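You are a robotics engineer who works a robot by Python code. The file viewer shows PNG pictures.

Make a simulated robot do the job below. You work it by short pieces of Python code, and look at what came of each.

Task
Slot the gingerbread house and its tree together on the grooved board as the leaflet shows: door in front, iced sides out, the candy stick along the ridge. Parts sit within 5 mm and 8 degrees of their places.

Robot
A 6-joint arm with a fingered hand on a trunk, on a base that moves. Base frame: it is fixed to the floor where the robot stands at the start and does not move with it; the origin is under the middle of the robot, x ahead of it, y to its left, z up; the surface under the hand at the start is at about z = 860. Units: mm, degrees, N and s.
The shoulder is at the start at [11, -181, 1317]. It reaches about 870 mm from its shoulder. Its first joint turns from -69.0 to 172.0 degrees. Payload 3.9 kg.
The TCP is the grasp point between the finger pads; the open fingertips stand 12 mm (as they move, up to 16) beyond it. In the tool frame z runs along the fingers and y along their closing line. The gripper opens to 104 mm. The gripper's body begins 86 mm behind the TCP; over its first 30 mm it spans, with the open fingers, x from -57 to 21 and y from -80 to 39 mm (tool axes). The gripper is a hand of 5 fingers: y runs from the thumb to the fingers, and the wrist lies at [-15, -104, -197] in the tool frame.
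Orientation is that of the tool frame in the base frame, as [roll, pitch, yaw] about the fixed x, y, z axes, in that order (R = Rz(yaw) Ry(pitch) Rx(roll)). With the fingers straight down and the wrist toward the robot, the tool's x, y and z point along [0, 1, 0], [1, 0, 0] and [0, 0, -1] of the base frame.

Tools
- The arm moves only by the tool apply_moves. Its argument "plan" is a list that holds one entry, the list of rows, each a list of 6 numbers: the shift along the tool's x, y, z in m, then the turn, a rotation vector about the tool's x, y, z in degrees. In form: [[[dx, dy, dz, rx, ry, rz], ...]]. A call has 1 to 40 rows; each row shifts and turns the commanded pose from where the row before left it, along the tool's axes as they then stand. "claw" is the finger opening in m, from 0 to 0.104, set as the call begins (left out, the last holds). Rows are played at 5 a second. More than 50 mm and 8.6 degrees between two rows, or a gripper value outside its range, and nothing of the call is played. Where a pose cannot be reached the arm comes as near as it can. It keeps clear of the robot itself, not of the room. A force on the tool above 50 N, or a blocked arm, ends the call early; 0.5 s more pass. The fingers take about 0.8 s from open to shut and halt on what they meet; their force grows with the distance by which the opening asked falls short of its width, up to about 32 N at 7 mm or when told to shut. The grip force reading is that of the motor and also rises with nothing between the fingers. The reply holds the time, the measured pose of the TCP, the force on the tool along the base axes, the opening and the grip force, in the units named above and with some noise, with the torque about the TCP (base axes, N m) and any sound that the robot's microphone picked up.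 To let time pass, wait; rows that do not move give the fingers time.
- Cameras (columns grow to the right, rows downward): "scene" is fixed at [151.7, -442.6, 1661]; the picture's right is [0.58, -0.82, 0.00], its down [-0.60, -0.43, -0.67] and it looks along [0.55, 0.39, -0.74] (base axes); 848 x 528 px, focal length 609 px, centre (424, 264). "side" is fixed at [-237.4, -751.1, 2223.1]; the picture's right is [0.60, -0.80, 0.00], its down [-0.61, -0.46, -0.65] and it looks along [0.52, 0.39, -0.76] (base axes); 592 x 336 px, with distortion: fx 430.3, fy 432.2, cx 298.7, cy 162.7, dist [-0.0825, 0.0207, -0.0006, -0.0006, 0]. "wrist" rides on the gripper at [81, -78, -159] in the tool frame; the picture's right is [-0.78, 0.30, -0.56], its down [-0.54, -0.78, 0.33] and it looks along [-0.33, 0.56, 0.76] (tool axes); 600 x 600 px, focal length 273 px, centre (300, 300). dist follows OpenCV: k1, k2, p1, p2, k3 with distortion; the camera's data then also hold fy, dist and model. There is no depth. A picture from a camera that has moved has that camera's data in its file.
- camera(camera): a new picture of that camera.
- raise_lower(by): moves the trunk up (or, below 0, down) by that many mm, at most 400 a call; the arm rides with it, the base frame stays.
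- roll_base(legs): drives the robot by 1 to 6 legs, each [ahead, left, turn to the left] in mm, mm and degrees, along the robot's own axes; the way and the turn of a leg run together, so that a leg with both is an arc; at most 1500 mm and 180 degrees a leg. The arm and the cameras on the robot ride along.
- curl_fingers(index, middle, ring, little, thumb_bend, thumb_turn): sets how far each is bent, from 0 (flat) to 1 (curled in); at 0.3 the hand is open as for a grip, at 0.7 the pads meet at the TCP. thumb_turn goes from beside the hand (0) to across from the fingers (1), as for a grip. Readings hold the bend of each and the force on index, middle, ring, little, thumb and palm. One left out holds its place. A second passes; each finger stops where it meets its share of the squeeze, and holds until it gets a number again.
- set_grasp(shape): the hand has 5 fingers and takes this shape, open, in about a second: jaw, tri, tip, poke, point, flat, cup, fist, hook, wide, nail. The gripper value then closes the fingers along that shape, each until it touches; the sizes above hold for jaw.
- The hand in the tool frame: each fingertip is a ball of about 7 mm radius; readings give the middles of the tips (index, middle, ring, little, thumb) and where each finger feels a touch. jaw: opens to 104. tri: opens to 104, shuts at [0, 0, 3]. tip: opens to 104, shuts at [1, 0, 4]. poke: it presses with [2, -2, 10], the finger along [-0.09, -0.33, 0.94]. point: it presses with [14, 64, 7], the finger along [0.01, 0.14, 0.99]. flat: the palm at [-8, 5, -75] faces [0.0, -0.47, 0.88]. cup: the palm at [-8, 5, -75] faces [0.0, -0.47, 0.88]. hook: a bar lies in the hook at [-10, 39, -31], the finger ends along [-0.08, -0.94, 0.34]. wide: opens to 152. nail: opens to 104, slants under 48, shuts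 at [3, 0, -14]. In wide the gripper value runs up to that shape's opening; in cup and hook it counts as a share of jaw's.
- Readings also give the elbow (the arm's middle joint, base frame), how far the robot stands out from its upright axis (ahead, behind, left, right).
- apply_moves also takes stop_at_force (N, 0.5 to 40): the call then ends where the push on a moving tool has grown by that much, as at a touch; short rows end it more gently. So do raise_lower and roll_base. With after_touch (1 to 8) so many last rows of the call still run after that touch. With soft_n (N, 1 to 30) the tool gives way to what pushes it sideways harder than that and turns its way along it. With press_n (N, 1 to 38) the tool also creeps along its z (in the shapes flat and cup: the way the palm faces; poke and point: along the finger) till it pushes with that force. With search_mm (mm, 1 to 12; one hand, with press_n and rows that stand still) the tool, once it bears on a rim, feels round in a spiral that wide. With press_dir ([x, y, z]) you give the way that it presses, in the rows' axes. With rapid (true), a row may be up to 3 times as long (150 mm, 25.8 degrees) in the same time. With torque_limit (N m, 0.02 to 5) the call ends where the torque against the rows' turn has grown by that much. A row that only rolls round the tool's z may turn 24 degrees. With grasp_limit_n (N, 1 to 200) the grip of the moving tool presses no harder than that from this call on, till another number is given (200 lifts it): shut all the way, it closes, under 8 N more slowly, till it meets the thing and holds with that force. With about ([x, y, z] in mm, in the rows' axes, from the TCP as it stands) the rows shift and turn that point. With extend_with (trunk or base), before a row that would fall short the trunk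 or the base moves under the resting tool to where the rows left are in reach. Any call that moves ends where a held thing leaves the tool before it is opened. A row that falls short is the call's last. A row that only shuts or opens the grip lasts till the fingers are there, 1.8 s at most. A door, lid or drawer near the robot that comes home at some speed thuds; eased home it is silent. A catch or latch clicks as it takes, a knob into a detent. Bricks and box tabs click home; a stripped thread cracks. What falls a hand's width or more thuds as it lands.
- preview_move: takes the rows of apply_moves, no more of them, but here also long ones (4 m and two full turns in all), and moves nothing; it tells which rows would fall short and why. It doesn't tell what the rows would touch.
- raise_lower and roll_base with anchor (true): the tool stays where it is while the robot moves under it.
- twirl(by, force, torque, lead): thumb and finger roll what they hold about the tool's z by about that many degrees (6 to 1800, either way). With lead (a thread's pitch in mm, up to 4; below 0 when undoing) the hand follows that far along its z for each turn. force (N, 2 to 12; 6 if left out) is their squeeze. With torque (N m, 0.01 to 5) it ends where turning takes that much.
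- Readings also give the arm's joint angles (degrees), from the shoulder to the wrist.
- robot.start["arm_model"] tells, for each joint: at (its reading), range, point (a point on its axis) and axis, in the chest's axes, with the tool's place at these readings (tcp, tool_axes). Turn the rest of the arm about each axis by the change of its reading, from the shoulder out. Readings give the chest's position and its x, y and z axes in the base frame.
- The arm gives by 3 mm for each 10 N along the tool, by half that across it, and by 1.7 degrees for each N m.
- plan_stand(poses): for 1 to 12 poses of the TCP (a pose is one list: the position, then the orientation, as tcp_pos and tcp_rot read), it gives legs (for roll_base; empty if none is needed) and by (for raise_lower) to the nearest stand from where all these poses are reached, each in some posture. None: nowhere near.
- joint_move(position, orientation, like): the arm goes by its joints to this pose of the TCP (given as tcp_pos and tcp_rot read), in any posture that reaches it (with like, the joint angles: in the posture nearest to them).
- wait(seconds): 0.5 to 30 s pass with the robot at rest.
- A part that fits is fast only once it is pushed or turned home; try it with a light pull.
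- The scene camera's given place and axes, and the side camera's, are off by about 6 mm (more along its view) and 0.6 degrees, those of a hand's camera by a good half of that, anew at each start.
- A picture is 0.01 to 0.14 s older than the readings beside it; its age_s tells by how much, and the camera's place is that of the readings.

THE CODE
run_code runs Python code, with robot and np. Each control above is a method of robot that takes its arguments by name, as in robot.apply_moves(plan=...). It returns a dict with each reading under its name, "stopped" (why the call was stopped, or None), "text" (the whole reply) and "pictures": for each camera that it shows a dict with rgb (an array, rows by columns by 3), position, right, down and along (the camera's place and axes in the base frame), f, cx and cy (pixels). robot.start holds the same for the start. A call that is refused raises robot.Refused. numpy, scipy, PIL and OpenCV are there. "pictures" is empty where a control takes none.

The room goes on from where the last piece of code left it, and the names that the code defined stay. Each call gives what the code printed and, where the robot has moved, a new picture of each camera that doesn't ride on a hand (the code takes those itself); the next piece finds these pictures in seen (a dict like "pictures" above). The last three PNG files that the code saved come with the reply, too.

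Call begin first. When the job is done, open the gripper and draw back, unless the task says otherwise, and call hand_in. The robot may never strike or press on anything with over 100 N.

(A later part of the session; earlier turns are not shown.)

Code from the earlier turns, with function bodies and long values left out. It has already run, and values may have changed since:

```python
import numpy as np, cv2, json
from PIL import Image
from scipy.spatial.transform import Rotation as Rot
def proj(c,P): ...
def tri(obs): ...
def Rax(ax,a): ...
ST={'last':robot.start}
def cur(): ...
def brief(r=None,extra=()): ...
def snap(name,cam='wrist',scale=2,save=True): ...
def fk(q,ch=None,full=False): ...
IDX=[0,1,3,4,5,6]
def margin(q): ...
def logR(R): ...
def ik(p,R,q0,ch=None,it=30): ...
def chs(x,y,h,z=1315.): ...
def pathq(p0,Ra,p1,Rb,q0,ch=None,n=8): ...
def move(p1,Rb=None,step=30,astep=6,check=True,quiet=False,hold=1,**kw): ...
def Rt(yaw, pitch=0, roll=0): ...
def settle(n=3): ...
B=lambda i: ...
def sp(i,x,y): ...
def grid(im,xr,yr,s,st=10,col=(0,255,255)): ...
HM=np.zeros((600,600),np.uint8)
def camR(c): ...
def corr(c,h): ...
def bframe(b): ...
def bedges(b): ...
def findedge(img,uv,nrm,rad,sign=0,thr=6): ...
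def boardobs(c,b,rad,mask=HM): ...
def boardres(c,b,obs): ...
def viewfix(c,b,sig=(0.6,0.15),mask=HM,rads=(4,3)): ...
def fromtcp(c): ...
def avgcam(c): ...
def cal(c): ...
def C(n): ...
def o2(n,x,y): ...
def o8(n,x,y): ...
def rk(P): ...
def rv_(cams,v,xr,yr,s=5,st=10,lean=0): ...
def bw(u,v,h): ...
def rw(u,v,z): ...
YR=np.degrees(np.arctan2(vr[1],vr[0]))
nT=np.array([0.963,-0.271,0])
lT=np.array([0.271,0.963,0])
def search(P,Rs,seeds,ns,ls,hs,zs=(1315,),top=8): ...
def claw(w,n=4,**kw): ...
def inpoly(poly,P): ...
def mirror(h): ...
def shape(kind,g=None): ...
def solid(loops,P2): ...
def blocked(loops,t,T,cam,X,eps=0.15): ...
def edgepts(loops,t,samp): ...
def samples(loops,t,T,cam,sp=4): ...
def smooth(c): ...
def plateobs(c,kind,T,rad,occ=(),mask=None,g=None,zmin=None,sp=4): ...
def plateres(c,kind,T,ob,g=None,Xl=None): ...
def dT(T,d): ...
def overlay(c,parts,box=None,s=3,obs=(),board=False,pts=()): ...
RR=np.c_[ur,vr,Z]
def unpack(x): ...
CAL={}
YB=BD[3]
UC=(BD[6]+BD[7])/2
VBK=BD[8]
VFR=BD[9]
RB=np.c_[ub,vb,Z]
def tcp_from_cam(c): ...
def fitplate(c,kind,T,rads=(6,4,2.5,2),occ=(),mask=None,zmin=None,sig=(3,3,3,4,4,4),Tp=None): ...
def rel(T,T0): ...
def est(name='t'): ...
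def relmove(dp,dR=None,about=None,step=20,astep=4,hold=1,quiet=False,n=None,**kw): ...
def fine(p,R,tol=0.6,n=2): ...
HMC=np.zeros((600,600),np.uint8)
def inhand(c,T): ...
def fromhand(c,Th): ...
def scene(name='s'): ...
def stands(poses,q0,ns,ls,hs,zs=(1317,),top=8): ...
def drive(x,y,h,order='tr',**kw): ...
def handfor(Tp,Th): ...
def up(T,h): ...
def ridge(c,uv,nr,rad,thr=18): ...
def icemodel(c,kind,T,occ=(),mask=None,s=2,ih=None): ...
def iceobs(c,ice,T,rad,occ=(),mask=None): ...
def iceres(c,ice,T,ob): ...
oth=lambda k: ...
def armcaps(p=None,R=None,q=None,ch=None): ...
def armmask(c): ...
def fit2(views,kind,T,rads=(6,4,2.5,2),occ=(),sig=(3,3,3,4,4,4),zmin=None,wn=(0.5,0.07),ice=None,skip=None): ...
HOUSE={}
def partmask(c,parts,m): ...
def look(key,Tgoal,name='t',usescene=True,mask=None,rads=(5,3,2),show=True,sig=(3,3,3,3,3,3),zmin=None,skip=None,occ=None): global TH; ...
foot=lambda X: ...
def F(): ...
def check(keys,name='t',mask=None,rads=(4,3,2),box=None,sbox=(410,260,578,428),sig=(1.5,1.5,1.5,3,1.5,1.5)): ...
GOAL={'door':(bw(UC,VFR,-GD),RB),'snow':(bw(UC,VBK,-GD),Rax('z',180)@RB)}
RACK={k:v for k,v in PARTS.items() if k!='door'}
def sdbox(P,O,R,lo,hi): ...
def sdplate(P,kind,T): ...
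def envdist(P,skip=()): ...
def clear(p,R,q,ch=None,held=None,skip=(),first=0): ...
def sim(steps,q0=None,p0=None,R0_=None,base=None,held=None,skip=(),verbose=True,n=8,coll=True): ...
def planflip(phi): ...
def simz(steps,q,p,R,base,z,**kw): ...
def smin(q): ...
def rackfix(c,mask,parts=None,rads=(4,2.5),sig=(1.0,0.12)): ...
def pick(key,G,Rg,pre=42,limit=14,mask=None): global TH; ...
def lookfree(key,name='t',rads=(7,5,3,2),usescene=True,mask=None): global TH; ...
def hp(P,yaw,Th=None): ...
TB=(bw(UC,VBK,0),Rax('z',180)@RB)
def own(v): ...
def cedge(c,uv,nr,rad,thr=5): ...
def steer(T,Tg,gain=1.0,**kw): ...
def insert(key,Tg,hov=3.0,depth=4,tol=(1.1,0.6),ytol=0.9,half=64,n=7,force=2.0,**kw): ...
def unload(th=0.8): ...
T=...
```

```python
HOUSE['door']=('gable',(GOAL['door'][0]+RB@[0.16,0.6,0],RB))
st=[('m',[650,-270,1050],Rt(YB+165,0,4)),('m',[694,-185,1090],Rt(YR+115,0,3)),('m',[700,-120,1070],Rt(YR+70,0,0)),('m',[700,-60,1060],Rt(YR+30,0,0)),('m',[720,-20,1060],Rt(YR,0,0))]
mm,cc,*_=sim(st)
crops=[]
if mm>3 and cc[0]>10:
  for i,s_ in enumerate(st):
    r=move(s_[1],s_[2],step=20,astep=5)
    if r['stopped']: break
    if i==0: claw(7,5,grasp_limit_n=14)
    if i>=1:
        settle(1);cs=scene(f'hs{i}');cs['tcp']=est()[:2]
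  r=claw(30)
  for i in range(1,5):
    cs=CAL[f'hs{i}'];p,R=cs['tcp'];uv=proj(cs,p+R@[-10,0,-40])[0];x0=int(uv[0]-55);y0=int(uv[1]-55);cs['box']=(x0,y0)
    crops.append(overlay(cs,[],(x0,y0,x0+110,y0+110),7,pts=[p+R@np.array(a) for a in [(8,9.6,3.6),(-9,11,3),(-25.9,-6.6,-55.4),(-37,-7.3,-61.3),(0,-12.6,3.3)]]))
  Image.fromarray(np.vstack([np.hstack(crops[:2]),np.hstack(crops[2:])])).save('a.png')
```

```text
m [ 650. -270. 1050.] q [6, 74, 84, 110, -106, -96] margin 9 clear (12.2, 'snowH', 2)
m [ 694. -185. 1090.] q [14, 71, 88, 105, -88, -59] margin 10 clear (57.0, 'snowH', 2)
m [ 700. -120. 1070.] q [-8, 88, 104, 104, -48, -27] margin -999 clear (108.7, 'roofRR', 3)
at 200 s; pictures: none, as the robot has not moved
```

```python
st=[('m',[640,-275,1050],Rt(YB+167,0,4)),('m',[694,-185,1095],Rt(YR+115,2,3)),('m',[725,-70,1095],Rt(YR+72,2,2)),('m',[730,0,1080],Rt(YR+35,0,0)),('m',[720,20,1060],Rt(YR,0,0))]
mm,cc,*_=sim(st)
crops=[]
if mm>3 and cc[0]>10:
  for i,s_ in enumerate(st):
    r=move(s_[1],s_[2],step=20,astep=5)
    if r['stopped']: break
    if i==0: claw(7,5,grasp_limit_n=14)
    if i>=1:
        settle(1);cs=scene(f'hs{i}');cs['tcp']=est()[:2]
  print(ST['last']['fingertips'])
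  for i in range(1,5):
    cs=CAL[f'hs{i}'];p,R=cs['tcp'];uv=proj(cs,p+R@[-10,0,-40])[0];x0=int(uv[0]-55);y0=int(uv[1]-55);cs['box']=(x0,y0)
    crops.append(overlay(cs,[],(x0,y0,x0+110,y0+110),7,pts=[p+R@np.array(a) for a in ST['last']['fingertips']]))
  Image.fromarray(np.vstack([np.hstack(crops[:2]),np.hstack(crops[2:])])).save('a.png')
```

```text
m [ 640. -275. 1050.] q [1, 78, 86, 114, -102, -99] margin 13 clear (12.5, 'snowH', 2)
m [ 694. -185. 1095.] q [13, 73, 87, 108, -87, -60] margin 13 clear (52.2, 'snowH', 2)
m [ 725.  -70. 1095.] q [19, 53, 103, 64, -78, -6] margin 32 clear (102.6, 'decor', 12)
m [ 730.    0. 1080.] q [30, 20, 99, 10, -94, 16] margin 21 clear (69.9, 'doorH', 12)
m [ 720.   20. 1060.] q [34, 5, 88, -22, -97, 41] margin 18 clear (84.3, 'roofRR', 2)
t 200.9 pos [638.0, -274.4, 1051.5] rot [179.9, -3.9, -125.8] F [-0.3, -0.5, 0.0] M [0.04, -0.02, 0.01] w 26.5 g 0.0 ff [0.0, 0.0, 0.1, 0.0, 0.0, 0.1] stop None ('joint angles', [-1.7, 82.2, 0.0, 89.5, 117.8, -98.6, -98.0])
t 204.7 pos [693.8, -185.2, 1095.0] rot [178.3, -2.8, -163.7] F [0.0, 0.8, -0.6] M [-0.03, 0.02, 0.01] w 6.4 g 0.1 ff [0.0, 0.0, 0.0, 0.0, 0.0, 0.0] stop None ('joint angles', [12.8, 74.3, 0.0, 90.6, 109.4, -85.8, -58.8])
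t 207.7 pos [726.7, -68.9, 1094.9] rot [177.8, -2.0, 153.0] F [0.0, -0.2, 0.0] M [-0.03, 0.0, 0.0] w 6.4 g 0.0 ff [0.0, 0.0, 0.0, 0.0, 0.0, 0.0] stop None ('joint angles', [20.2, 51.8, 0.0, 104.6, 63.2, -80.1, -5.2])
t 210.4 pos [729.7, 0.2, 1078.8] rot [-179.9, -0.1, 116.5] F [0.4, 0.1, 0.3] M [-0.05, 0.0, -0.01] w 6.4 g 0.1 ff [0.0, 0.0, 0.1, 0.0, 0.1, 0.0] stop None ('joint angles', [30.7, 19.3, 0.0, 100.7, 9.3, -95.5, 16.0])
t 213.0 pos [719.0, 22.2, 1059.0] rot [-180.0, 0.0, 80.8] F [0.2, 0.4, -0.5] M [-0.01, 0.02, 0.02] w 6.4 g 0.1 ff [0.0, 0.0, 0.0, 0.0, 0.0, 0.0] stop None ('joint angles', [34.8, 4.3, 0.0, 88.6, -24.5, -97.5, 41.7])
[[9.3, 9.9, 4.1], [-8.6, 10.3, 3.4], [-24.9, -6.5, -54.4], [-36.4, -8.3, -60.8], [0.0, -11.0, 3.3]]
at 214 s; pictures: scene, side, a.png
```

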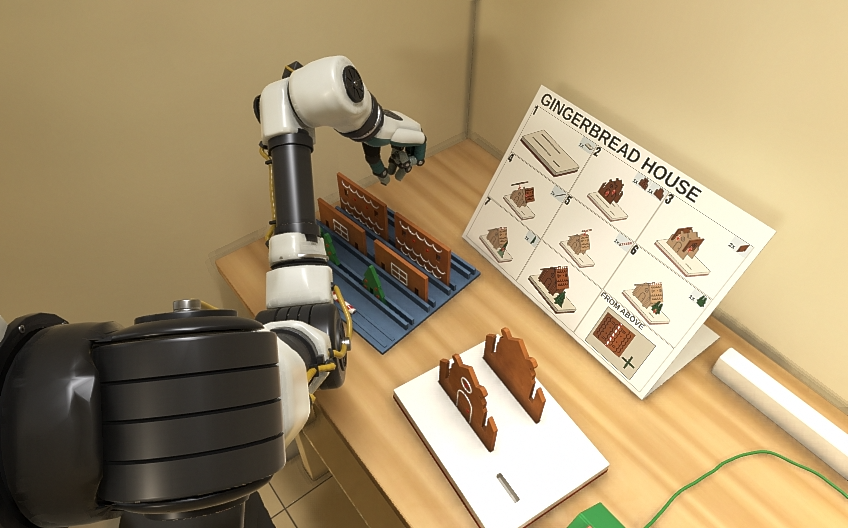

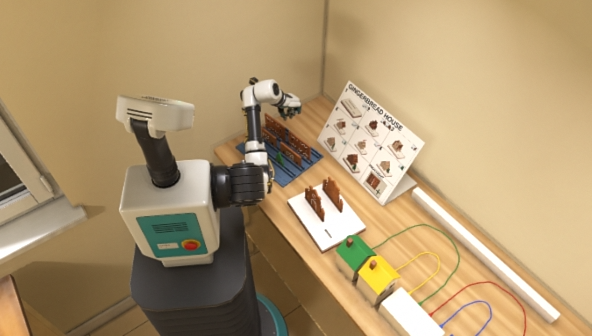

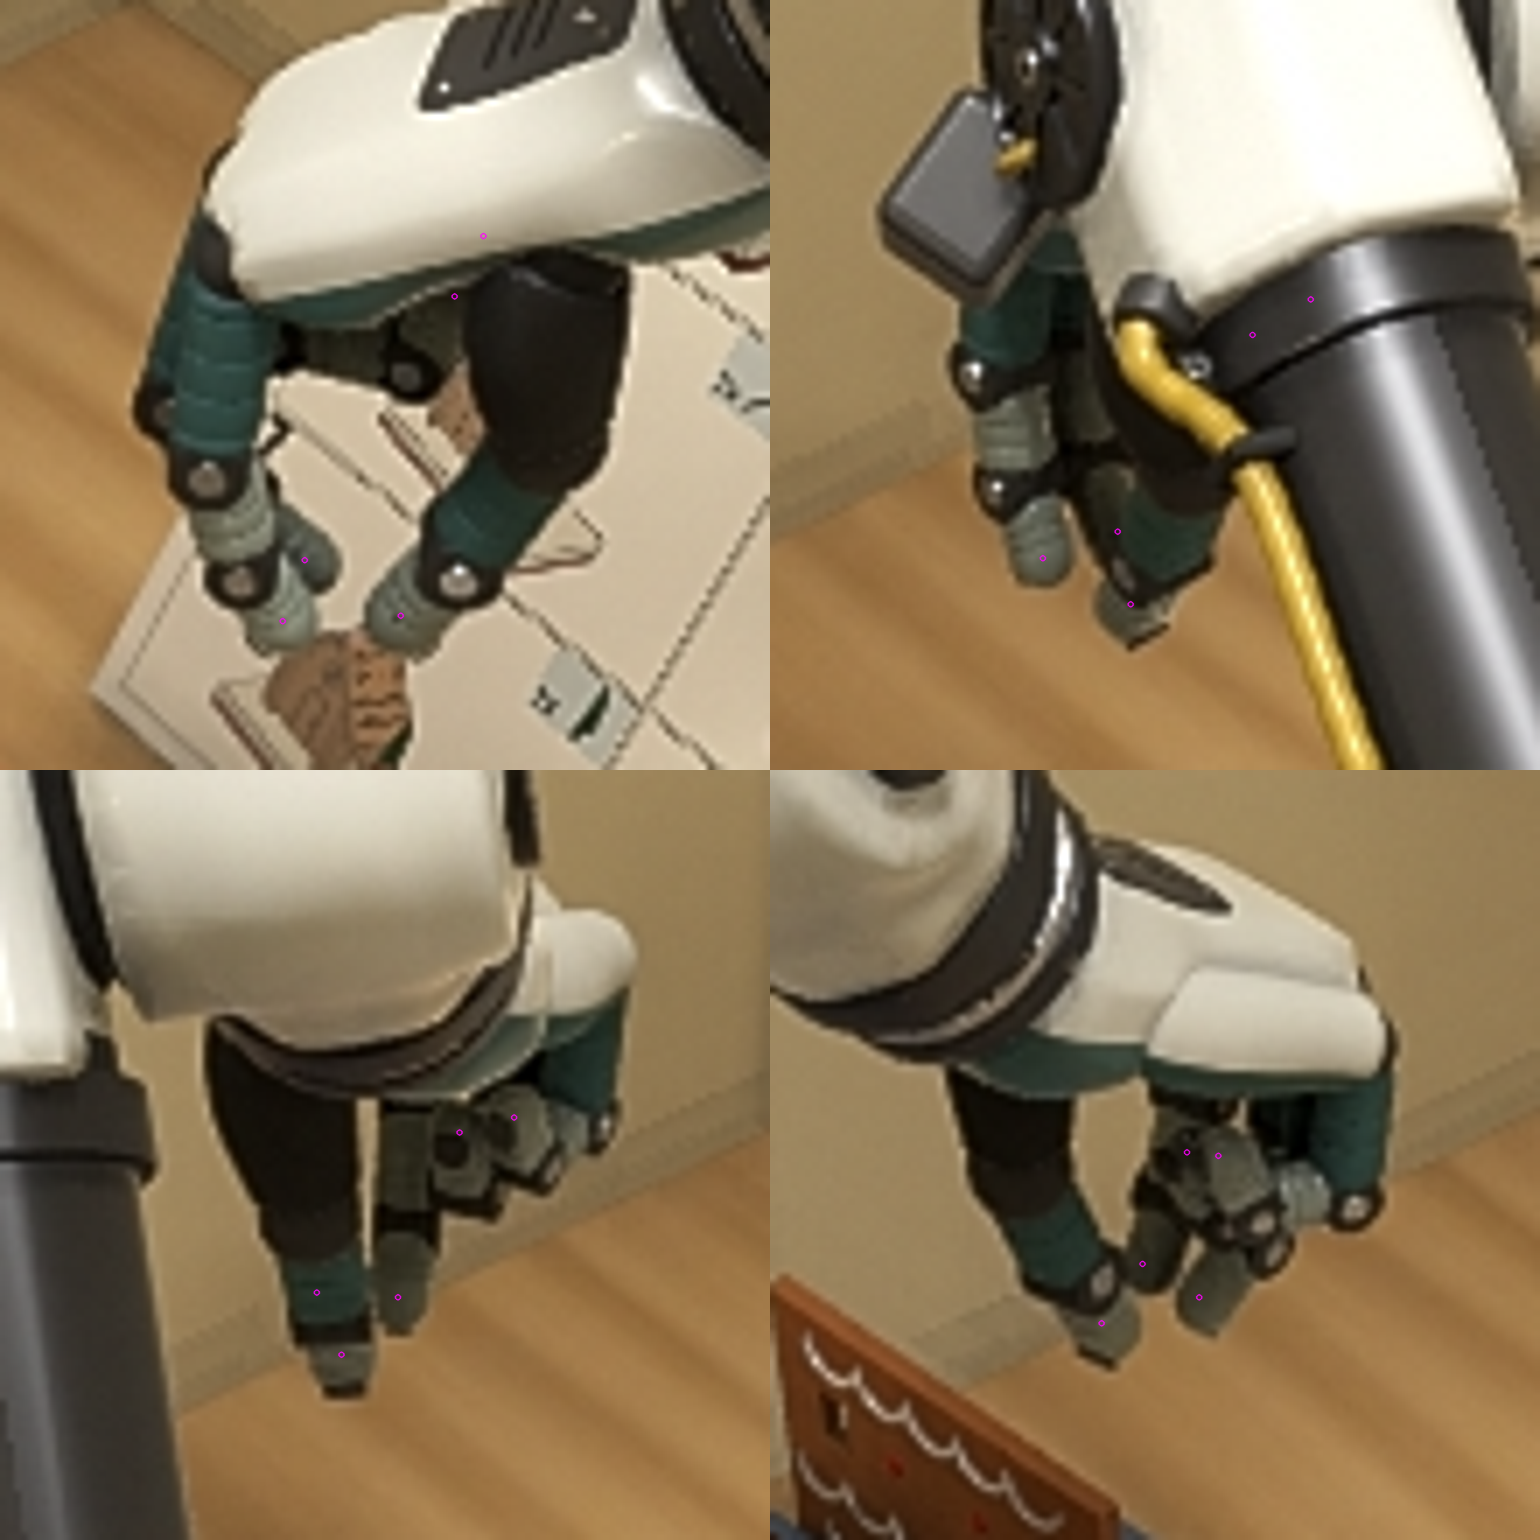

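```python
def toolcam(c):
    p,R=c['tcp'];d=dict(c);d['position']=R.T@(c['position']-p)
    for k in ('right','down','along'): d[k]=R.T@c[k]
    return d
def hv(i,x,y):
    c=CAL[f'hs{i}'];return (toolcam(c),c['box'][0]+(x%770+.5)/7-.5,c['box'][1]+(y%770+.5)/7-.5)
for nm,ob in dict(litPIP=[hv(3,602,1127),hv(4,1355,1210)],litDIP=[hv(3,552,1172),hv(4,1263,1222)],ringDIP=[hv(3,493,1200),hv(4,1275,1255)],idxPIP=[hv(1,205,478),hv(2,971,375)],idxDIP=[hv(1,235,583),hv(2,995,488)],thIP=[hv(1,457,577),hv(2,1122,572)],thIPb=[hv(4,1103,1282),hv(3,372,1325)],nail=[hv(2,1150,638),hv(3,345,1393),hv(4,1098,1360)],litMCP=[hv(3,600,965),hv(4,1350,1035)],thMCP=[hv(1,545,440),hv(3,300,1200),hv(4,1020,1170)]).items():
    print(nm,*tri(ob))
check(['door','snow'],sbox=(410,300,578,468))
```

```text
litPIP [-51.64  16.07 -42.1 ] [0.34, 0.34]
litDIP [-43.68  -2.98 -44.4 ] [0.27, 0.27]
ringDIP [-29.28  14.39 -20.04] [1.7, 1.7]
idxPIP [ 19.3   27.01 -34.09] [0.06, 0.06]
idxDIP [16.74 18.97 -9.42] [0.56, 0.56]
thIP [  9.03 -21.11 -16.9 ] [0.43, 0.43]
thIPb [ -7.46 -16.78 -12.98] [2.22, 2.22]
nail [ -2.34 -15.28  10.02] [0.5, 0.83, 0.58]
litMCP [-49.82  16.21 -83.47] [1.16, 1.16]
thMCP [  2.71 -29.84 -49.15] [1.05, 2.07, 1.85]
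door [ 0.15  0.58 -0.58 -0.11 -0.16  0.11] [(53, 0.63), (191, 0.28), (0, 0), (62, 0.08)]
snow [ 1.03 -2.1  -1.6  -0.35 -0.07  0.07] [(133, 0.39), (158, 0.25), (0, 0), (0, 0)]
at 214 s; pictures: a.png
```

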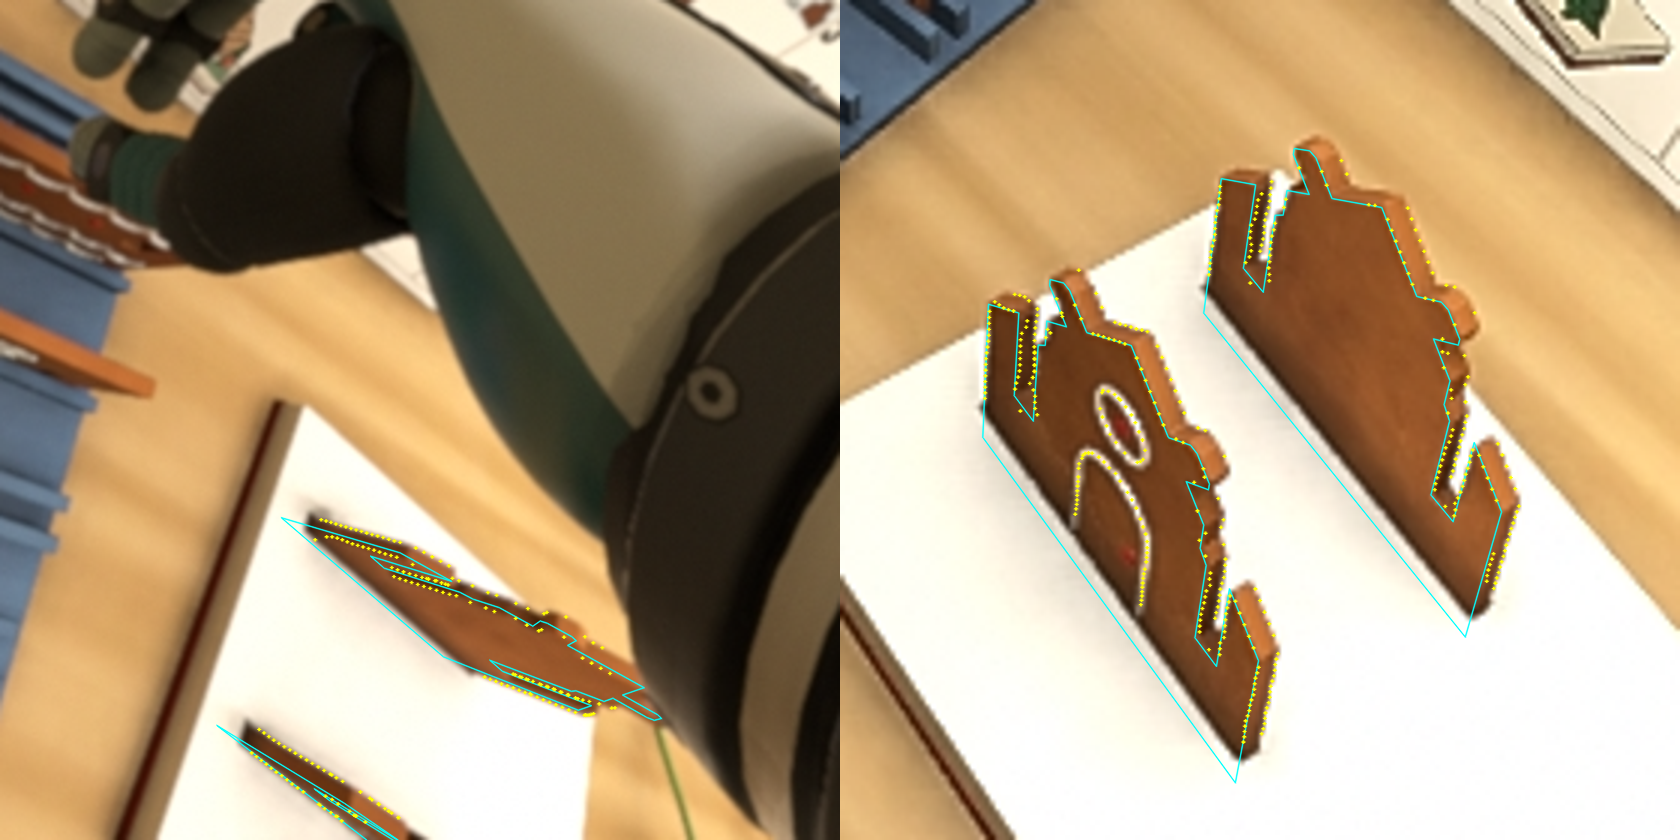

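```python
def fingercaps(op=0):
    o=op/2
    ch=[[((0,-10.5-o,3),7.5),((0.5,-21-o*.8,-15),8.5),((3,-30-o*.6,-49),14),((5,-40-o*.3,-90),18)],
        [((9,6+o,4),7),((10,17+o*.85,-10),7.5),((11.5,26+o*.5,-34),8),((12,22,-75),10)],
        [((-9,6+o,3.5),7),((-9,18+o*.85,-11),7.5),((-8.5,29+o*.5,-36),8),((-8,24,-80),10)],
        [((-25,-5,-58),7),((-26,-1,-38),7.5),((-28,22,-38),8),((-28,21,-82),10)],
        [((-36,-6,-63),6.5),((-38,-3,-45),6.5),((-44.5,16,-42),7.5),((-47,16,-83),11)]]
    P=[];r=[];ids=[]
    for f,c in enumerate(ch):
        for (a,ra),(b,rb) in zip(c,c[1:]):
            for s in np.linspace(0,1,7): P.append(np.array(a)*(1-s)+np.array(b)*s);r.append(ra*(1-s)+rb*s);ids.append(f)
    return np.array(P),np.array(r),np.array(ids)
def fclear(p,R,parts,op=0):
    P,r,ids=fingercaps(op);X=p+P@R.T;out=(1e9,)
    for k,v in parts.items():
        d=sdplate(X,*v)-r;i=d.argmin();out=min(out,(round(float(d[i]),1),k,int(ids[i])))
    return out
VM=(VBK+VFR)/2
GOAL['wallL']=(bw(UC-44,VM,0),Rax('z',-90)@RB);GOAL['wallR']=(bw(UC+44,VM,0),Rax('z',90)@RB)
G2={k:('gable',GOAL[k]) for k in ('door','snow')}
Rh=lambda pitch,roll:Rax('x',pitch)@Rax('y',roll)@np.diag([-1.,1,-1])   # hand axes in the plate's frame
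print(np.abs(RR@Rh(3,10)-Rt(YR,3,10)).max())
Tg=GOAL['wallL']
for roll in (0,-10,-20,-30,-40):
    print(roll,[(off,min(fclear(Tg[0]+Tg[1]@[-off,2,62],Tg[1]@Rh(2,roll),G2,op) for op in (0,14))) for off in (-20,-15,-10,-5,0,5,10,16)])
```

```text
2.498001805406602e-16
0 [(-20, (-4.3, 'door', 3)), (-15, (-9.1, 'door', 3)), (-10, (-9.5, 'door', 3)), (-5, (-4.5, 'door', 3)), (0, (-7.8, 'door', 4)), (5, (-10.5, 'door', 4)), (10, (-6.1, 'door', 4)), (16, (-0.4, 'door', 4))]
-10 [(-20, (-11.1, 'door', 3)), (-15, (-7.4, 'door', 3)), (-10, (-4.7, 'door', 4)), (-5, (-6.1, 'door', 4)), (0, (-6.1, 'door', 4)), (5, (-2.3, 'door', 4)), (10, (-1.2, 'snow', 1)), (16, (-6.3, 'snow', 1))]
-20 [(-20, (-4.4, 'door', 3)), (-15, (-0.5, 'door', 4)), (-10, (-0.5, 'door', 4)), (-5, (0.6, 'door', 4)), (0, (-0.5, 'snow', 1)), (5, (-4.4, 'snow', 1)), (10, (-8.6, 'snow', 1)), (16, (-11.0, 'snow', 1))]
-30 [(-20, (-0.0, 'door', 2)), (-15, (1.1, 'snow', 1)), (-10, (-2.1, 'snow', 1)), (-5, (-4.8, 'snow', 1)), (0, (-8.0, 'snow', 1)), (5, (-11.1, 'snow', 1)), (10, (-11.4, 'snow', 1)), (16, (-10.7, 'snow', 1))]
-40 [(-20, (-5.4, 'snow', 1)), (-15, (-7.4, 'snow', 1)), (-10, (-10.1, 'snow', 1)), (-5, (-11.5, 'snow', 1)), (0, (-11.7, 'snow', 1)), (5, (-11.8, 'snow', 1)), (10, (-10.9, 'snow', 1)), (16, (-10.2, 'snow', 1))]
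at 214 s; pictures: none, as the robot has not moved
```

```python
for hh in (66,70,74,78):
    best=[]
    for roll in (0,-5,-10,-15,-20,-25,-30):
        for off in range(-20,17,2):
            best.append((min(fclear(Tg[0]+Tg[1]@[-off,2,hh],Tg[1]@Rh(2,roll),G2,op)[0] for op in (0,12)),roll,off))
    best.sort(reverse=True);print(hh,best[:6])
```

```text
66 [(5.8, -25, -12), (5.7, -25, -14), (4.5, -25, -10), (4.4, -20, -4), (4.0, -30, -16), (3.9, -20, -6)]
70 [(7.9, -25, -12), (7.7, -20, -6), (7.6, -20, -8), (6.8, -20, -10), (6.6, -25, -10), (5.9, -20, -4)]
74 [(10.4, -20, -8), (9.1, -15, -2), (9.0, -20, -6), (8.9, -15, -4), (8.7, -20, -10), (8.4, -25, -10)]
78 [(11.9, -15, -4), (11.9, -20, -8), (10.5, -15, -6), (10.4, -20, -6), (10.1, -15, -2), (9.9, -10, 0)]
at 214 s; pictures: none, as the robot has not moved
```

```python
HOUSE['snow']=('gable',GOAL['snow']);HOUSE['door']=('gable',(GOAL['door'][0]+RB@[0.16,0.6,0],RB))
def grasp(T,pos,pitch,roll): return T[0]+T[1]@np.array(pos,float),T[1]@Rh(pitch,roll)
WG=([9,2,63],1.5,-22)
def stands2(poses,seeds,ns,ls,hs,zs=(1345,),top=6,first=7):
    res=[]
    for n_ in ns:
      for l_ in ls:
        b=n_*nT+l_*lT
        for h in hs:
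          for z in zs:
           for q0 in seeds:
            ch=chs(b[0],b[1],h,z);q=np.array(q0,float);mm=999;qs=[]
            for p,R in poses:
                q,e=ik(p,R,q,ch,it=20)
                if e>1: mm=-999;break
                mm=min(mm,margin(q),smin(q)-10);qs.append(q)
                if mm<0:break
            if mm>0: res.append((round(mm),n_,l_,h,z,(round(b[0]),round(b[1])),[int(a) for a in q[IDX]],qs,ch))
    res.sort(key=lambda r:-r[0]);out=[];seen_=set()
    for r_ in res:
        k=(r_[1:5],tuple(np.array(r_[6])//5))
        if k in seen_: continue
        seen_.add(k);cc=min(clear(p,R,q,r_[8],first=first) for (p,R),q in zip(poses,r_[7]));print(r_[:7],cc);out.append(r_)
        if len(out)>=top: break
    return out
def lifts(G,hs): return [(G[0]+[0,0,h],G[1]) for h in hs]
Gp=grasp(RACK['wallR'][1],*WG);GR=grasp(GOAL['wallR'],*WG);GL=grasp(GOAL['wallL'],*WG)
print('pick');_=stands2(lifts(Gp,(130,0)),[[30,5,0,90,-20,-90,30]],[0,60,120],[0,-100,-200],[10,25,40,55])
print('R');_=stands2(lifts(GR,(110,0)),[[42,11,0,64,43,-93,-64]],[-60,0,60,120],[50,-50,-150,-250],[-15,0,15,30])
print('L');_=stands2(lifts(GL,(110,0)),[[45,-1,0,47,-35,-107,108],[-56,122,0,96,-82,65,-13]],[-60,0,60,120],[100,0,-100,-200],[-30,-15,0,15,30])
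```

```text
pick
(24, 0, -100, 40, 1345, (-27, -96), [40, 6, 46, -37, -74, 44]) (24.8, 'roofRR', 7)
(24, 0, -200, 55, 1345, (-54, -193), [48, 15, 30, -33, -72, 54]) (24.8, 'roofRR', 7)
(21, 0, 0, 25, 1345, (0, 0), [36, -1, 54, -40, -70, 34]) (24.8, 'roofRR', 7)
(18, 60, -100, 40, 1345, (31, -113), [32, 1, 61, -40, -81, 42]) (24.8, 'roofRR', 7)
(18, 60, -200, 40, 1345, (4, -209), [54, -3, 19, -47, -70, 59]) (24.8, 'roofRR', 7)
(16, 0, 0, 40, 1345, (0, 0), [24, 14, 71, -27, -81, 37]) (24.8, 'roofRR', 7)
R
(40, -60, -50, 15, 1345, (-71, -32), [18, 38, 82, 60, -65, -66]) (7.0, 'doorH', 7)
(39, -60, -250, 30, 1345, (-126, -224), [17, 31, 86, 41, -62, -47]) (7.0, 'doorH', 7)
(35, -60, 50, 15, 1345, (-44, 64), [11, 52, 78, 79, -60, -75]) (7.0, 'doorH', 7)
(34, 0, -50, 15, 1345, (-14, -48), [4, 43, 99, 60, -60, -55]) (7.0, 'doorH', 7)
(33, 60, 50, 0, 1345, (71, 32), [8, 37, 100, 63, -70, -68]) (7.0, 'doorH', 7)
(32, -60, -150, 15, 1345, (-98, -128), [26, 22, 80, 43, -69, -63]) (7.0, 'doorH', 7)
L
at 214 s; pictures: none, as the robot has not moved
```

```python
SL=[[45,-1,0,47,-35,-107,108],[-56,122,0,96,-82,65,-13],[43,9,0,62,148,115,-85],[-52,119,0,121,85,-69,-169],[-6,64,0,100,-134,110,-31],[-40,120,0,80,20,-60,-150]]
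for roll,off in ((-22,9),(-12,0),(0,-14)):
    print(roll);GL=grasp(GOAL['wallL'],[off,2,63],1.5,roll)
    _=stands2(lifts(GL,(90,0)),SL,[0,60,120],[100,0,-100,-200],[-30,-15,0,15,30,45],top=6,first=8)
```

```text
-22
(2, 120, 100, 30, 1345, (143, 64), [-63, 133, 103, 119, -61, 154]) (52.1, 'snowH', 8)
(1, 60, 0, 45, 1345, (58, -16), [-65, 126, 90, 128, -67, 149]) (52.1, 'snowH', 8)
-12
(3, 60, 0, 45, 1345, (58, -16), [-63, 116, 76, -63, 72, -35]) (57.6, 'snowH', 8)
(3, 120, 100, 30, 1345, (143, 64), [-63, 124, 87, -70, 66, -32]) (57.6, 'snowH', 8)
(0, 120, 100, 30, 1345, (143, 64), [-59, 128, 111, 103, -62, 171]) (57.6, 'snowH', 8)
0
(5, 60, 100, -15, 1345, (85, 80), [48, -16, 35, -46, -99, 109]) (60.4, 'doorH', 8)
(5, 120, 100, 30, 1345, (143, 64), [-61, 125, 93, -81, 62, -16]) (60.4, 'doorH', 8)
(4, 0, 100, 0, 1345, (27, 96), [53, 0, 29, -35, -98, 112]) (60.4, 'doorH', 8)
(1, 120, 100, -15, 1345, (143, 64), [33, -19, 60, -53, -104, 100]) (60.4, 'doorH', 8)
(0, 0, 0, 45, 1345, (0, 0), [-64, 124, 91, 108, -62, 170]) (60.4, 'doorH', 8)
(0, 60, 100, 30, 1345, (85, 80), [-65, 128, 79, -72, 61, -28]) (60.4, 'doorH', 8)
at 214 s; pictures: none, as the robot has not moved
```

```python
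def graspr(T,pos,pitch,roll): return T[0]+T[1]@np.array(pos,float),T[1]@Rax('z',180)@Rh(pitch,roll)
for off in (-8,-4,0,4):
    G_=graspr(GOAL['wallL'],[off,-2,60],1.5,0);print(off,[fclear(*G_,G2,op) for op in (0,14)])
for zz in (60,63):
    G_=graspr(RACK['wallL'][1],[0,-2,zz],1.5,0);print([fclear(*G_,{k:v for k,v in RACK.items() if k!='wallL'},op) for op in (0,12,16)])
SR=[[-2,72,0,96,106,-99,-99],[20,50,0,70,90,-100,-100]]
print('rev pick L');_=stands2(lifts(graspr(RACK['wallL'][1],[0,-2,61],1.5,0),(100,0)),SR,[90,130],[100,50,0,-50,-100],[55,60,65,70,75,80,85,90],first=8)
print('rev pick at R');_=stands2(lifts(graspr(RACK['wallR'][1],[0,-2,61],1.5,0),(100,0)),SR,[90,130],[100,50,0,-50,-100],[45,50,55,60,65,70,75],first=8)
print('place');_=stands2(lifts(graspr(GOAL['wallL'],[0,-2,61],1.5,0),(110,0)),[[42,11,0,64,43,-93,-64]],[-60,0,60,120],[50,-50,-150,-250],[-15,0,15,30],first=8)
```

```text
-8 [(-0.0, 'snow', 3), (-0.0, 'snow', 3)]
-4 [(-0.4, 'snow', 4), (-0.4, 'snow', 4)]
0 [(-0.4, 'snow', 4), (-0.4, 'snow', 4)]
4 [(0.1, 'snow', 4), (0.1, 'snow', 4)]
[(6.1, 'roofL', 0), (2.7, 'roofL', 0), (1.5, 'roofL', 0)]
[(7.3, 'roofL', 0), (3.8, 'roofL', 0), (2.7, 'roofL', 0)]
rev pick L
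(14, 130, 0, 75, 1345, (125, -35), [3, 61, 73, 98, -99, -109]) (37.1, 'wallL', 10)
(14, 130, -50, 80, 1345, (112, -83), [9, 60, 64, 95, -101, -110]) (37.1, 'wallL', 10)
(11, 130, -100, 85, 1345, (98, -132), [18, 58, 51, 88, -104, -115]) (37.1, 'wallL', 10)
(9, 90, 100, 65, 1345, (114, 72), [5, 59, 74, 93, -106, -115]) (37.1, 'wallL', 10)
(9, 90, 50, 70, 1345, (100, 24), [8, 59, 68, 92, -106, -115]) (37.1, 'wallL', 10)
(8, 90, 0, 75, 1345, (87, -24), [14, 58, 59, 89, -107, -117]) (37.1, 'wallL', 10)
rev pick at R
(12, 130, -50, 65, 1345, (112, -83), [1, 61, 80, 96, -102, -111]) (41.6, 'roofRR', 8)
(12, 130, -100, 70, 1345, (98, -132), [4, 60, 74, 95, -102, -111]) (41.6, 'roofRR', 8)
(11, 130, 0, 60, 1345, (125, -35), [0, 61, 84, 96, -103, -112]) (41.6, 'roofRR', 8)
(9, 130, 50, 55, 1345, (139, 13), [-1, 61, 88, 95, -104, -114]) (41.6, 'roofRR', 8)
(8, 130, 100, 50, 1345, (152, 61), [-2, 60, 90, 94, -106, -116]) (41.6, 'roofRR', 8)
(5, 90, -50, 65, 1345, (73, -73), [11, 57, 67, 88, -110, -119]) (41.6, 'roofRR', 8)
place
(36, -60, -50, 30, 1345, (-71, -32), [19, 48, 71, 76, -73, -53]) (23.2, 'snowH', 8)
(33, 60, 50, 15, 1345, (71, 32), [5, 48, 97, 78, -73, -48]) (23.2, 'snowH', 8)
(31, 0, -150, 30, 1345, (-41, -144), [17, 36, 87, 60, -75, -38]) (23.2, 'snowH', 8)
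(31, 60, -150, 30, 1345, (17, -161), [6, 38, 102, 58, -72, -29]) (22.2, 'decor', 10)
(27, -60, -150, 30, 1345, (-98, -128), [31, 34, 66, 59, -77, -51]) (23.2, 'snowH', 8)
(27, -60, -250, 30, 1345, (-126, -224), [45, 21, 51, 45, -74, -53]) (23.2, 'snowH', 8)
at 214 s; pictures: none, as the robot has not moved
```

```python
SU=[[-56,122,0,96,-82,65,-13],[-52,119,0,121,110,-69,160],[-40,120,0,80,20,-60,-150],[-6,64,0,100,-134,110,-31]]
GL=grasp(GOAL['wallL'],*WG)
_=stands2(lifts(GL,(90,0)),SU,[0,60,120],[100,0,-100],[15,30,45,60],zs=(1270,1200,1130),top=10,first=8)
print('pick elbow up')
_=stands2(lifts(Gp,(120,0)),[[-54,119,0,101,46,-45,134],[-64,136,0,67,-83,30,-84]],[0,60,120],[0,-100,-200],[45,60,75,90],zs=(1200,),top=8,first=8)
```

```text
(13, 0, 100, 30, 1200, (27, 96), [-52, 134, 80, 127, -86, 132]) (52.1, 'snowH', 8)
(12, 60, 100, 30, 1270, (85, 80), [-54, 130, 95, 121, -76, 144]) (52.1, 'snowH', 8)
(12, 120, 0, 30, 1200, (116, -33), [-47, 135, 88, -52, 86, -42]) (52.1, 'snowH', 8)
(11, 60, 100, 30, 1200, (85, 80), [-38, 125, 100, 117, -89, 146]) (52.1, 'snowH', 8)
(10, 0, 100, 30, 1200, (27, 96), [-55, 127, 58, -58, 93, -67]) (52.1, 'snowH', 8)
(10, 0, 0, 45, 1270, (0, 0), [-56, 123, 81, 127, -82, 141]) (52.1, 'snowH', 8)
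(10, 120, -100, 45, 1270, (88, -129), [-56, 127, 84, -48, 81, -35]) (52.1, 'snowH', 8)
(10, 120, -100, 45, 1200, (88, -129), [-40, 137, 106, 139, -80, 159]) (52.1, 'snowH', 8)
(9, 60, 100, 30, 1270, (85, 80), [-56, 123, 73, -61, 83, -54]) (52.1, 'snowH', 8)
(9, 60, 0, 30, 1200, (58, -16), [-54, 137, 72, -49, 90, -53]) (52.1, 'snowH', 8)
pick elbow up
(23, 0, -200, 75, 1200, (-54, -193), [-42, 114, 90, 70, -71, 100]) (54.4, 'trees', 8)
(23, 60, -200, 75, 1200, (4, -209), [-43, 122, 77, -96, 68, -93]) (54.4, 'trees', 8)
(22, 120, -200, 75, 1200, (61, -225), [-39, 120, 111, 73, -78, 118]) (54.4, 'trees', 8)
(21, 60, -200, 75, 1200, (4, -209), [-39, 115, 101, 69, -77, 109]) (54.4, 'trees', 8)
(20, 0, -100, 60, 1200, (-27, -96), [-46, 126, 100, 69, -64, 106]) (54.4, 'trees', 8)
(19, 0, -200, 75, 1200, (-54, -193), [-47, 120, 65, -92, 64, -103]) (54.4, 'trees', 8)
(19, 120, -200, 75, 1200, (61, -225), [-42, 128, 86, -94, 70, -83]) (54.4, 'trees', 8)
(18, 60, -100, 60, 1200, (31, -113), [-43, 128, 111, 68, -68, 115]) (54.4, 'trees', 8)
at 214 s; pictures: none, as the robot has not moved
```

```python
def armcaps(p=None,R=None,q=None,ch=None):
    if p is None: p,R=cur()
    q=ST['last']['joint angles'] if q is None else q;pts=fk(q,ch,True)[2];t=lambda *a:p+R@np.array(a,float)
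    return [(t(0,-14,0),t(3,-32,-49),10),(t(3,-32,-49),t(5,-42,-90),18),(t(9,10,2),t(11.5,28,-34),9),(t(-9,10,2),t(-9,30,-35),9),(t(11.5,28,-34),t(12,22,-75),10),(t(-28,22,-38),t(-44.5,16,-42),9),(t(5,18,-82),t(-44,14,-85),16),(t(-17,0,-105),t(-15,-50,-135),38),(t(-15,-55,-135),t(-15,-104,-197),48),(t(81,-78,-159),t(30,-80,-170),24),(pts[5],pts[4],62),(pts[4],pts[3],55),(pts[3],pts[1],65)]
claw(22,grasp_limit_n=14)
st=[('b',-20,-90,38,'tr'),('m',Gp[0]+[0,0,110],Gp[1]),('m',Gp[0]+[0,0,42],Gp[1]),('m',*Gp)]
mm,cc,*_=sim(st,skip=('wallRR',))
print([fclear(*Gp,{k:v for k,v in RACK.items() if k!='wallR'},op) for op in (0,15)])
if mm>5 and cc[0]>4:
    drive(-20,-90,38);move(Gp[0]+[0,0,110],Gp[1],step=20);move(Gp[0]+[0,0,42],Gp[1],step=12,stop_at_force=6)
    settle(1);c,d=rackfix(cal(snap('p5',save=False)),HM|HMC);print(d,tcp_from_cam(c)[0]-Gp[0])
    Image.fromarray(overlay(c,RACK.values(),(100,200,400,500),4)).save('a.png')
```

```text
b [ 626.  -15. 1059.] q [34, 4, 88, -24, -97, 41] margin 18 clear (84.7, 'roofRR', 3)
m [ 677.  -37. 1040.] q [44, 4, 62, -36, -88, 31] margin 19 clear (69.0, 'roofRR', 2)
m [677. -37. 972.] q [40, 4, 54, -37, -80, 38] margin 27 clear (22.5, 'roofRR', 2)
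m [677. -37. 930.] q [40, 4, 47, -38, -74, 43] margin 27 clear (6.6, 'roofRR', 3)
[(8.7, 'roofR', 2), (5.0, 'roofR', 2)]
t 217.3 pos [627.9, -17.1, 1059.2] rot [180.0, 0.1, 75.9] F [0.3, 0.2, 0.6] M [-0.01, -0.03, 0.01] w 21.8 g 0.1 ff [0.1, 0.0, 0.0, 0.1, 0.0, 0.0] stop None ('robot x, y, heading', [-14.7, -91.7, 38.2]) ('joint angles', [34.8, 4.4, 0.0, 88.7, -24.5, -97.5, 41.6]) ('elbow', [287.9, -117.1, 1091.9])
t 218.7 pos [677.3, -38.1, 1039.7] rot [178.2, 22.2, 80.5] F [0.2, 0.9, 0.3] M [-0.01, -0.01, -0.01] w 21.8 g 0.1 ff [0.1, 0.0, 0.0, 0.0, 0.1, 0.0] stop None ('joint angles', [44.0, 4.0, 0.0, 63.0, -37.9, -89.5, 31.5])
t 222.1 pos [676.4, -34.4, 973.4] rot [178.8, 21.6, 80.8] F [-0.3, -1.4, -0.2] M [-0.01, 0.01, -0.03] w 21.8 g 0.0 ff [0.0, 0.0, 0.1, 0.0, 0.0, 0.1] stop None ('joint angles', [40.9, 3.7, 0.0, 55.7, -38.0, -81.6, 38.3])
[-0.72  0.4   0.05  0.07  0.05 -0.01] [-0.82  1.93 42.98]
at 223 s; pictures: scene, side, a.png
```

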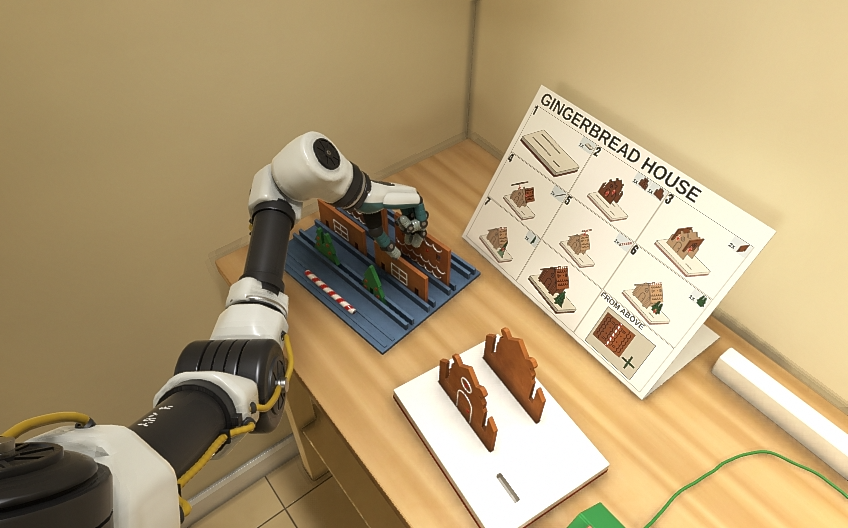

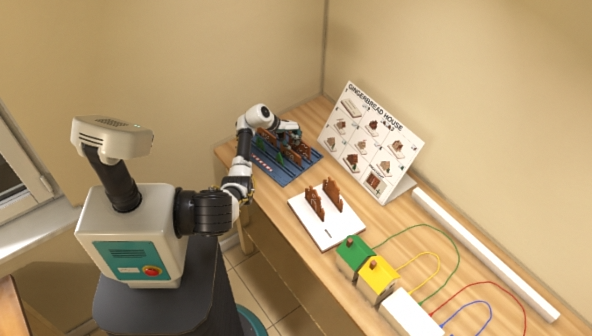

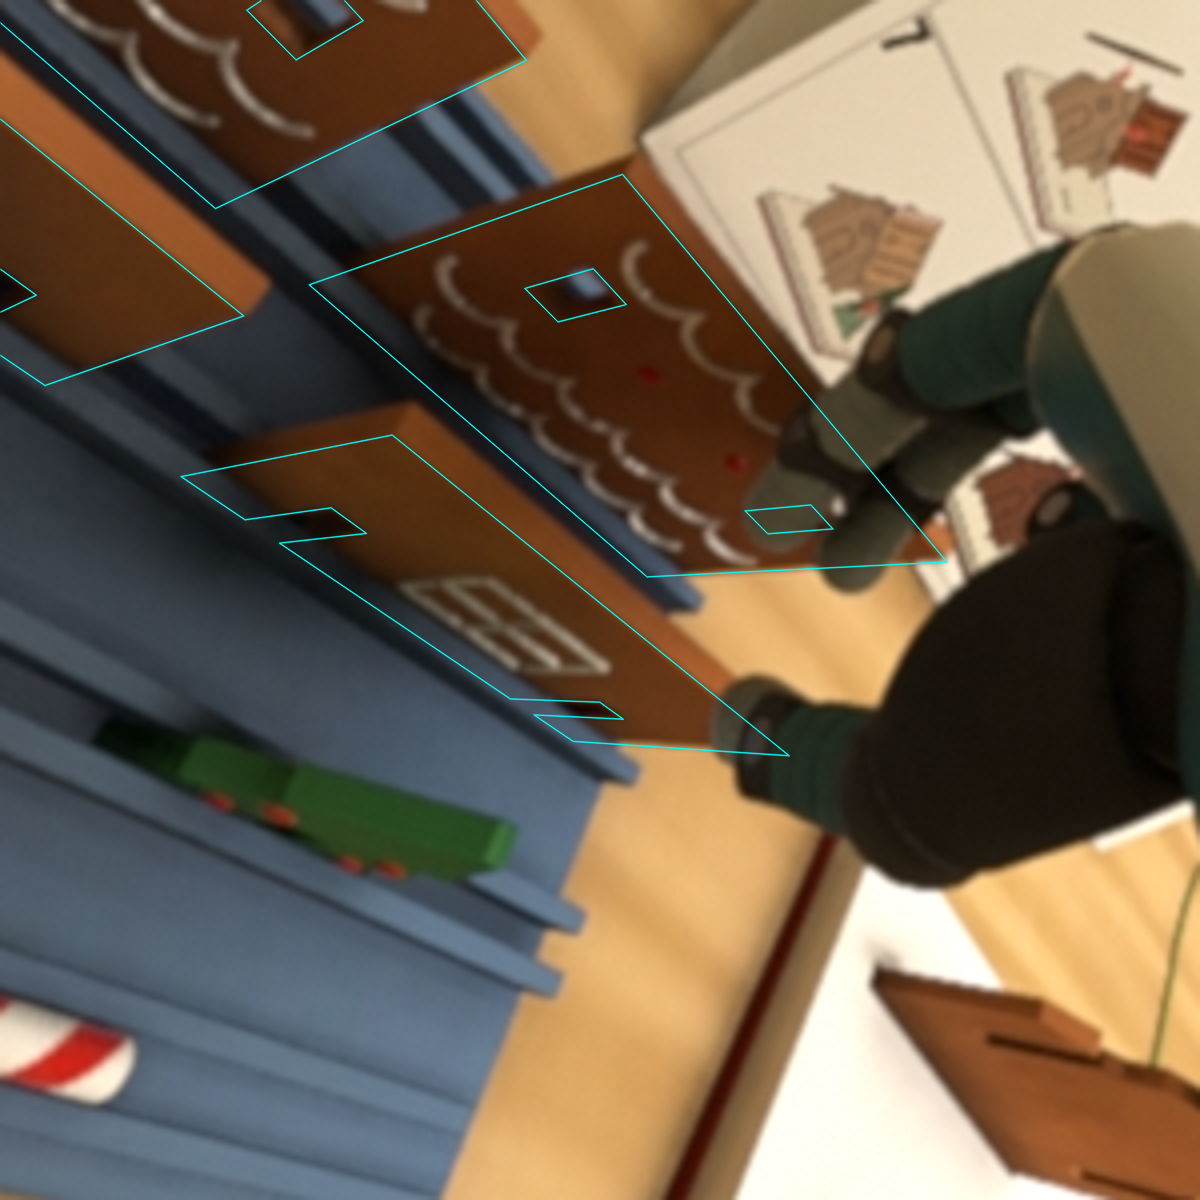

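```python
claw(18,5)
if pick('wallR',*Gp):
    r=relmove([0,0,22],step=4,stop_at_force=6)
    if not r['stopped']:
        del RACK['wallR'];relmove([0,0,95],step=12);settle(2);T=lookfree('wallR');print(ST['last']['mean force'],ST['last']['touch'])
```

```text
hover err [ 0.78 -1.89 -1.01] [-0.37 -0.26  0.11]
t 227.3 pos [677.7, -37.8, 938.1] rot [177.8, 22.1, 80.3] F [-1.0, 0.8, 0.6] M [0.01, -0.06, 0.01] w 16.6 g 0.1 ff [0.1, 1.6, 0.0, 0.0, 0.0, 0.0] stop stopped in row 6: the force on the tool changed by as much as was asked; the commanded pose now lies on the row's line, as far along as the tool got
at 227 s; pictures: scene, side
```

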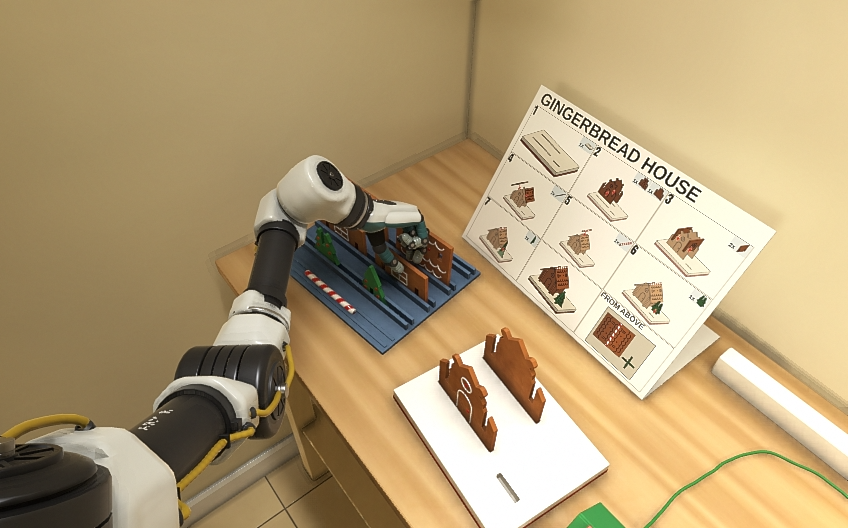

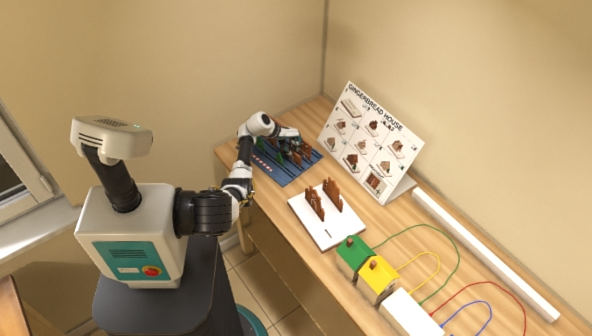

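```python
print(ST['last']['text'])
c,d=rackfix(cal(snap('p6',save=False)),HM|HMC);pe,Re=tcp_from_cam(c);print(d,(pe-Gp[0])@RR)
print(fclear(pe,Re,RACK,10))
for t_ in ST['last']['touch']:
    if t_: print(rk(pe+Re@t_))
print(rk(RACK['roofR'][1][0]+RACK['roofR'][1][1]@[0,-3.5,98]))
Image.fromarray(overlay(c,RACK.values(),(150,180,450,480),4)).save('a.png')
```

```text
clock: 227.3
tcp_pos: [677.7, -37.8, 938.1]
tcp_rot: [177.8, 22.1, 80.3]
contact_force: [-1.0, 0.8, 0.6]
moment: [0.01, -0.06, 0.01]
gripper_width: 16.6
grip_force: 0.1
shape: tri
bend: [0.62, 0.64, 0.95, 0.96, 0.64, 1.0]
finger forces: [0.1, 1.6, 0.0, 0.0, 0.0, 0.0]
fingertips: [[8.9, 16.6, 3.5], [-8.8, 15.1, 2.5], [-24.9, -6.5, -54.4], [-36.1, -7.8, -62.0], [0.4, -17.0, 2.9]]
touch: [-, [-6.6, 51.3, -27.3], -, -, -]
joint angles: [40.0, 3.8, 0.0, 50.0, -39.5, -76.2, 42.7]
elbow: [300.6, -99.1, 1113.2]
joints allow a turn about the tool's z of: [30.0, -90.0]
trunk travel left (down, up): [-448.0, 9.0]
robot x, y, heading: [-14.8, -91.7, 38.2]
stands out: [641.0, 322.0, 294.0, 431.0]
chest position: [-38.2, -110.3, 1345.6]
chest axes: [[0.7869, 0.6171, -0.0017], [-0.6171, 0.7869, 0.002], [0.0026, -0.0005, 1.0]]
stopped in row 6: the force on the tool changed by as much as was asked; the commanded pose now lies on the row's line, as far along as the tool got
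[-0.43  0.19  0.74  0.03 -0.03  0.09] [0.71 0.74 7.14]
(1.7, 'wallR', 0)
[ 78.27 165.94 966.39]
[ 72.36 159.42 964.67]
at 227 s; pictures: a.png
```

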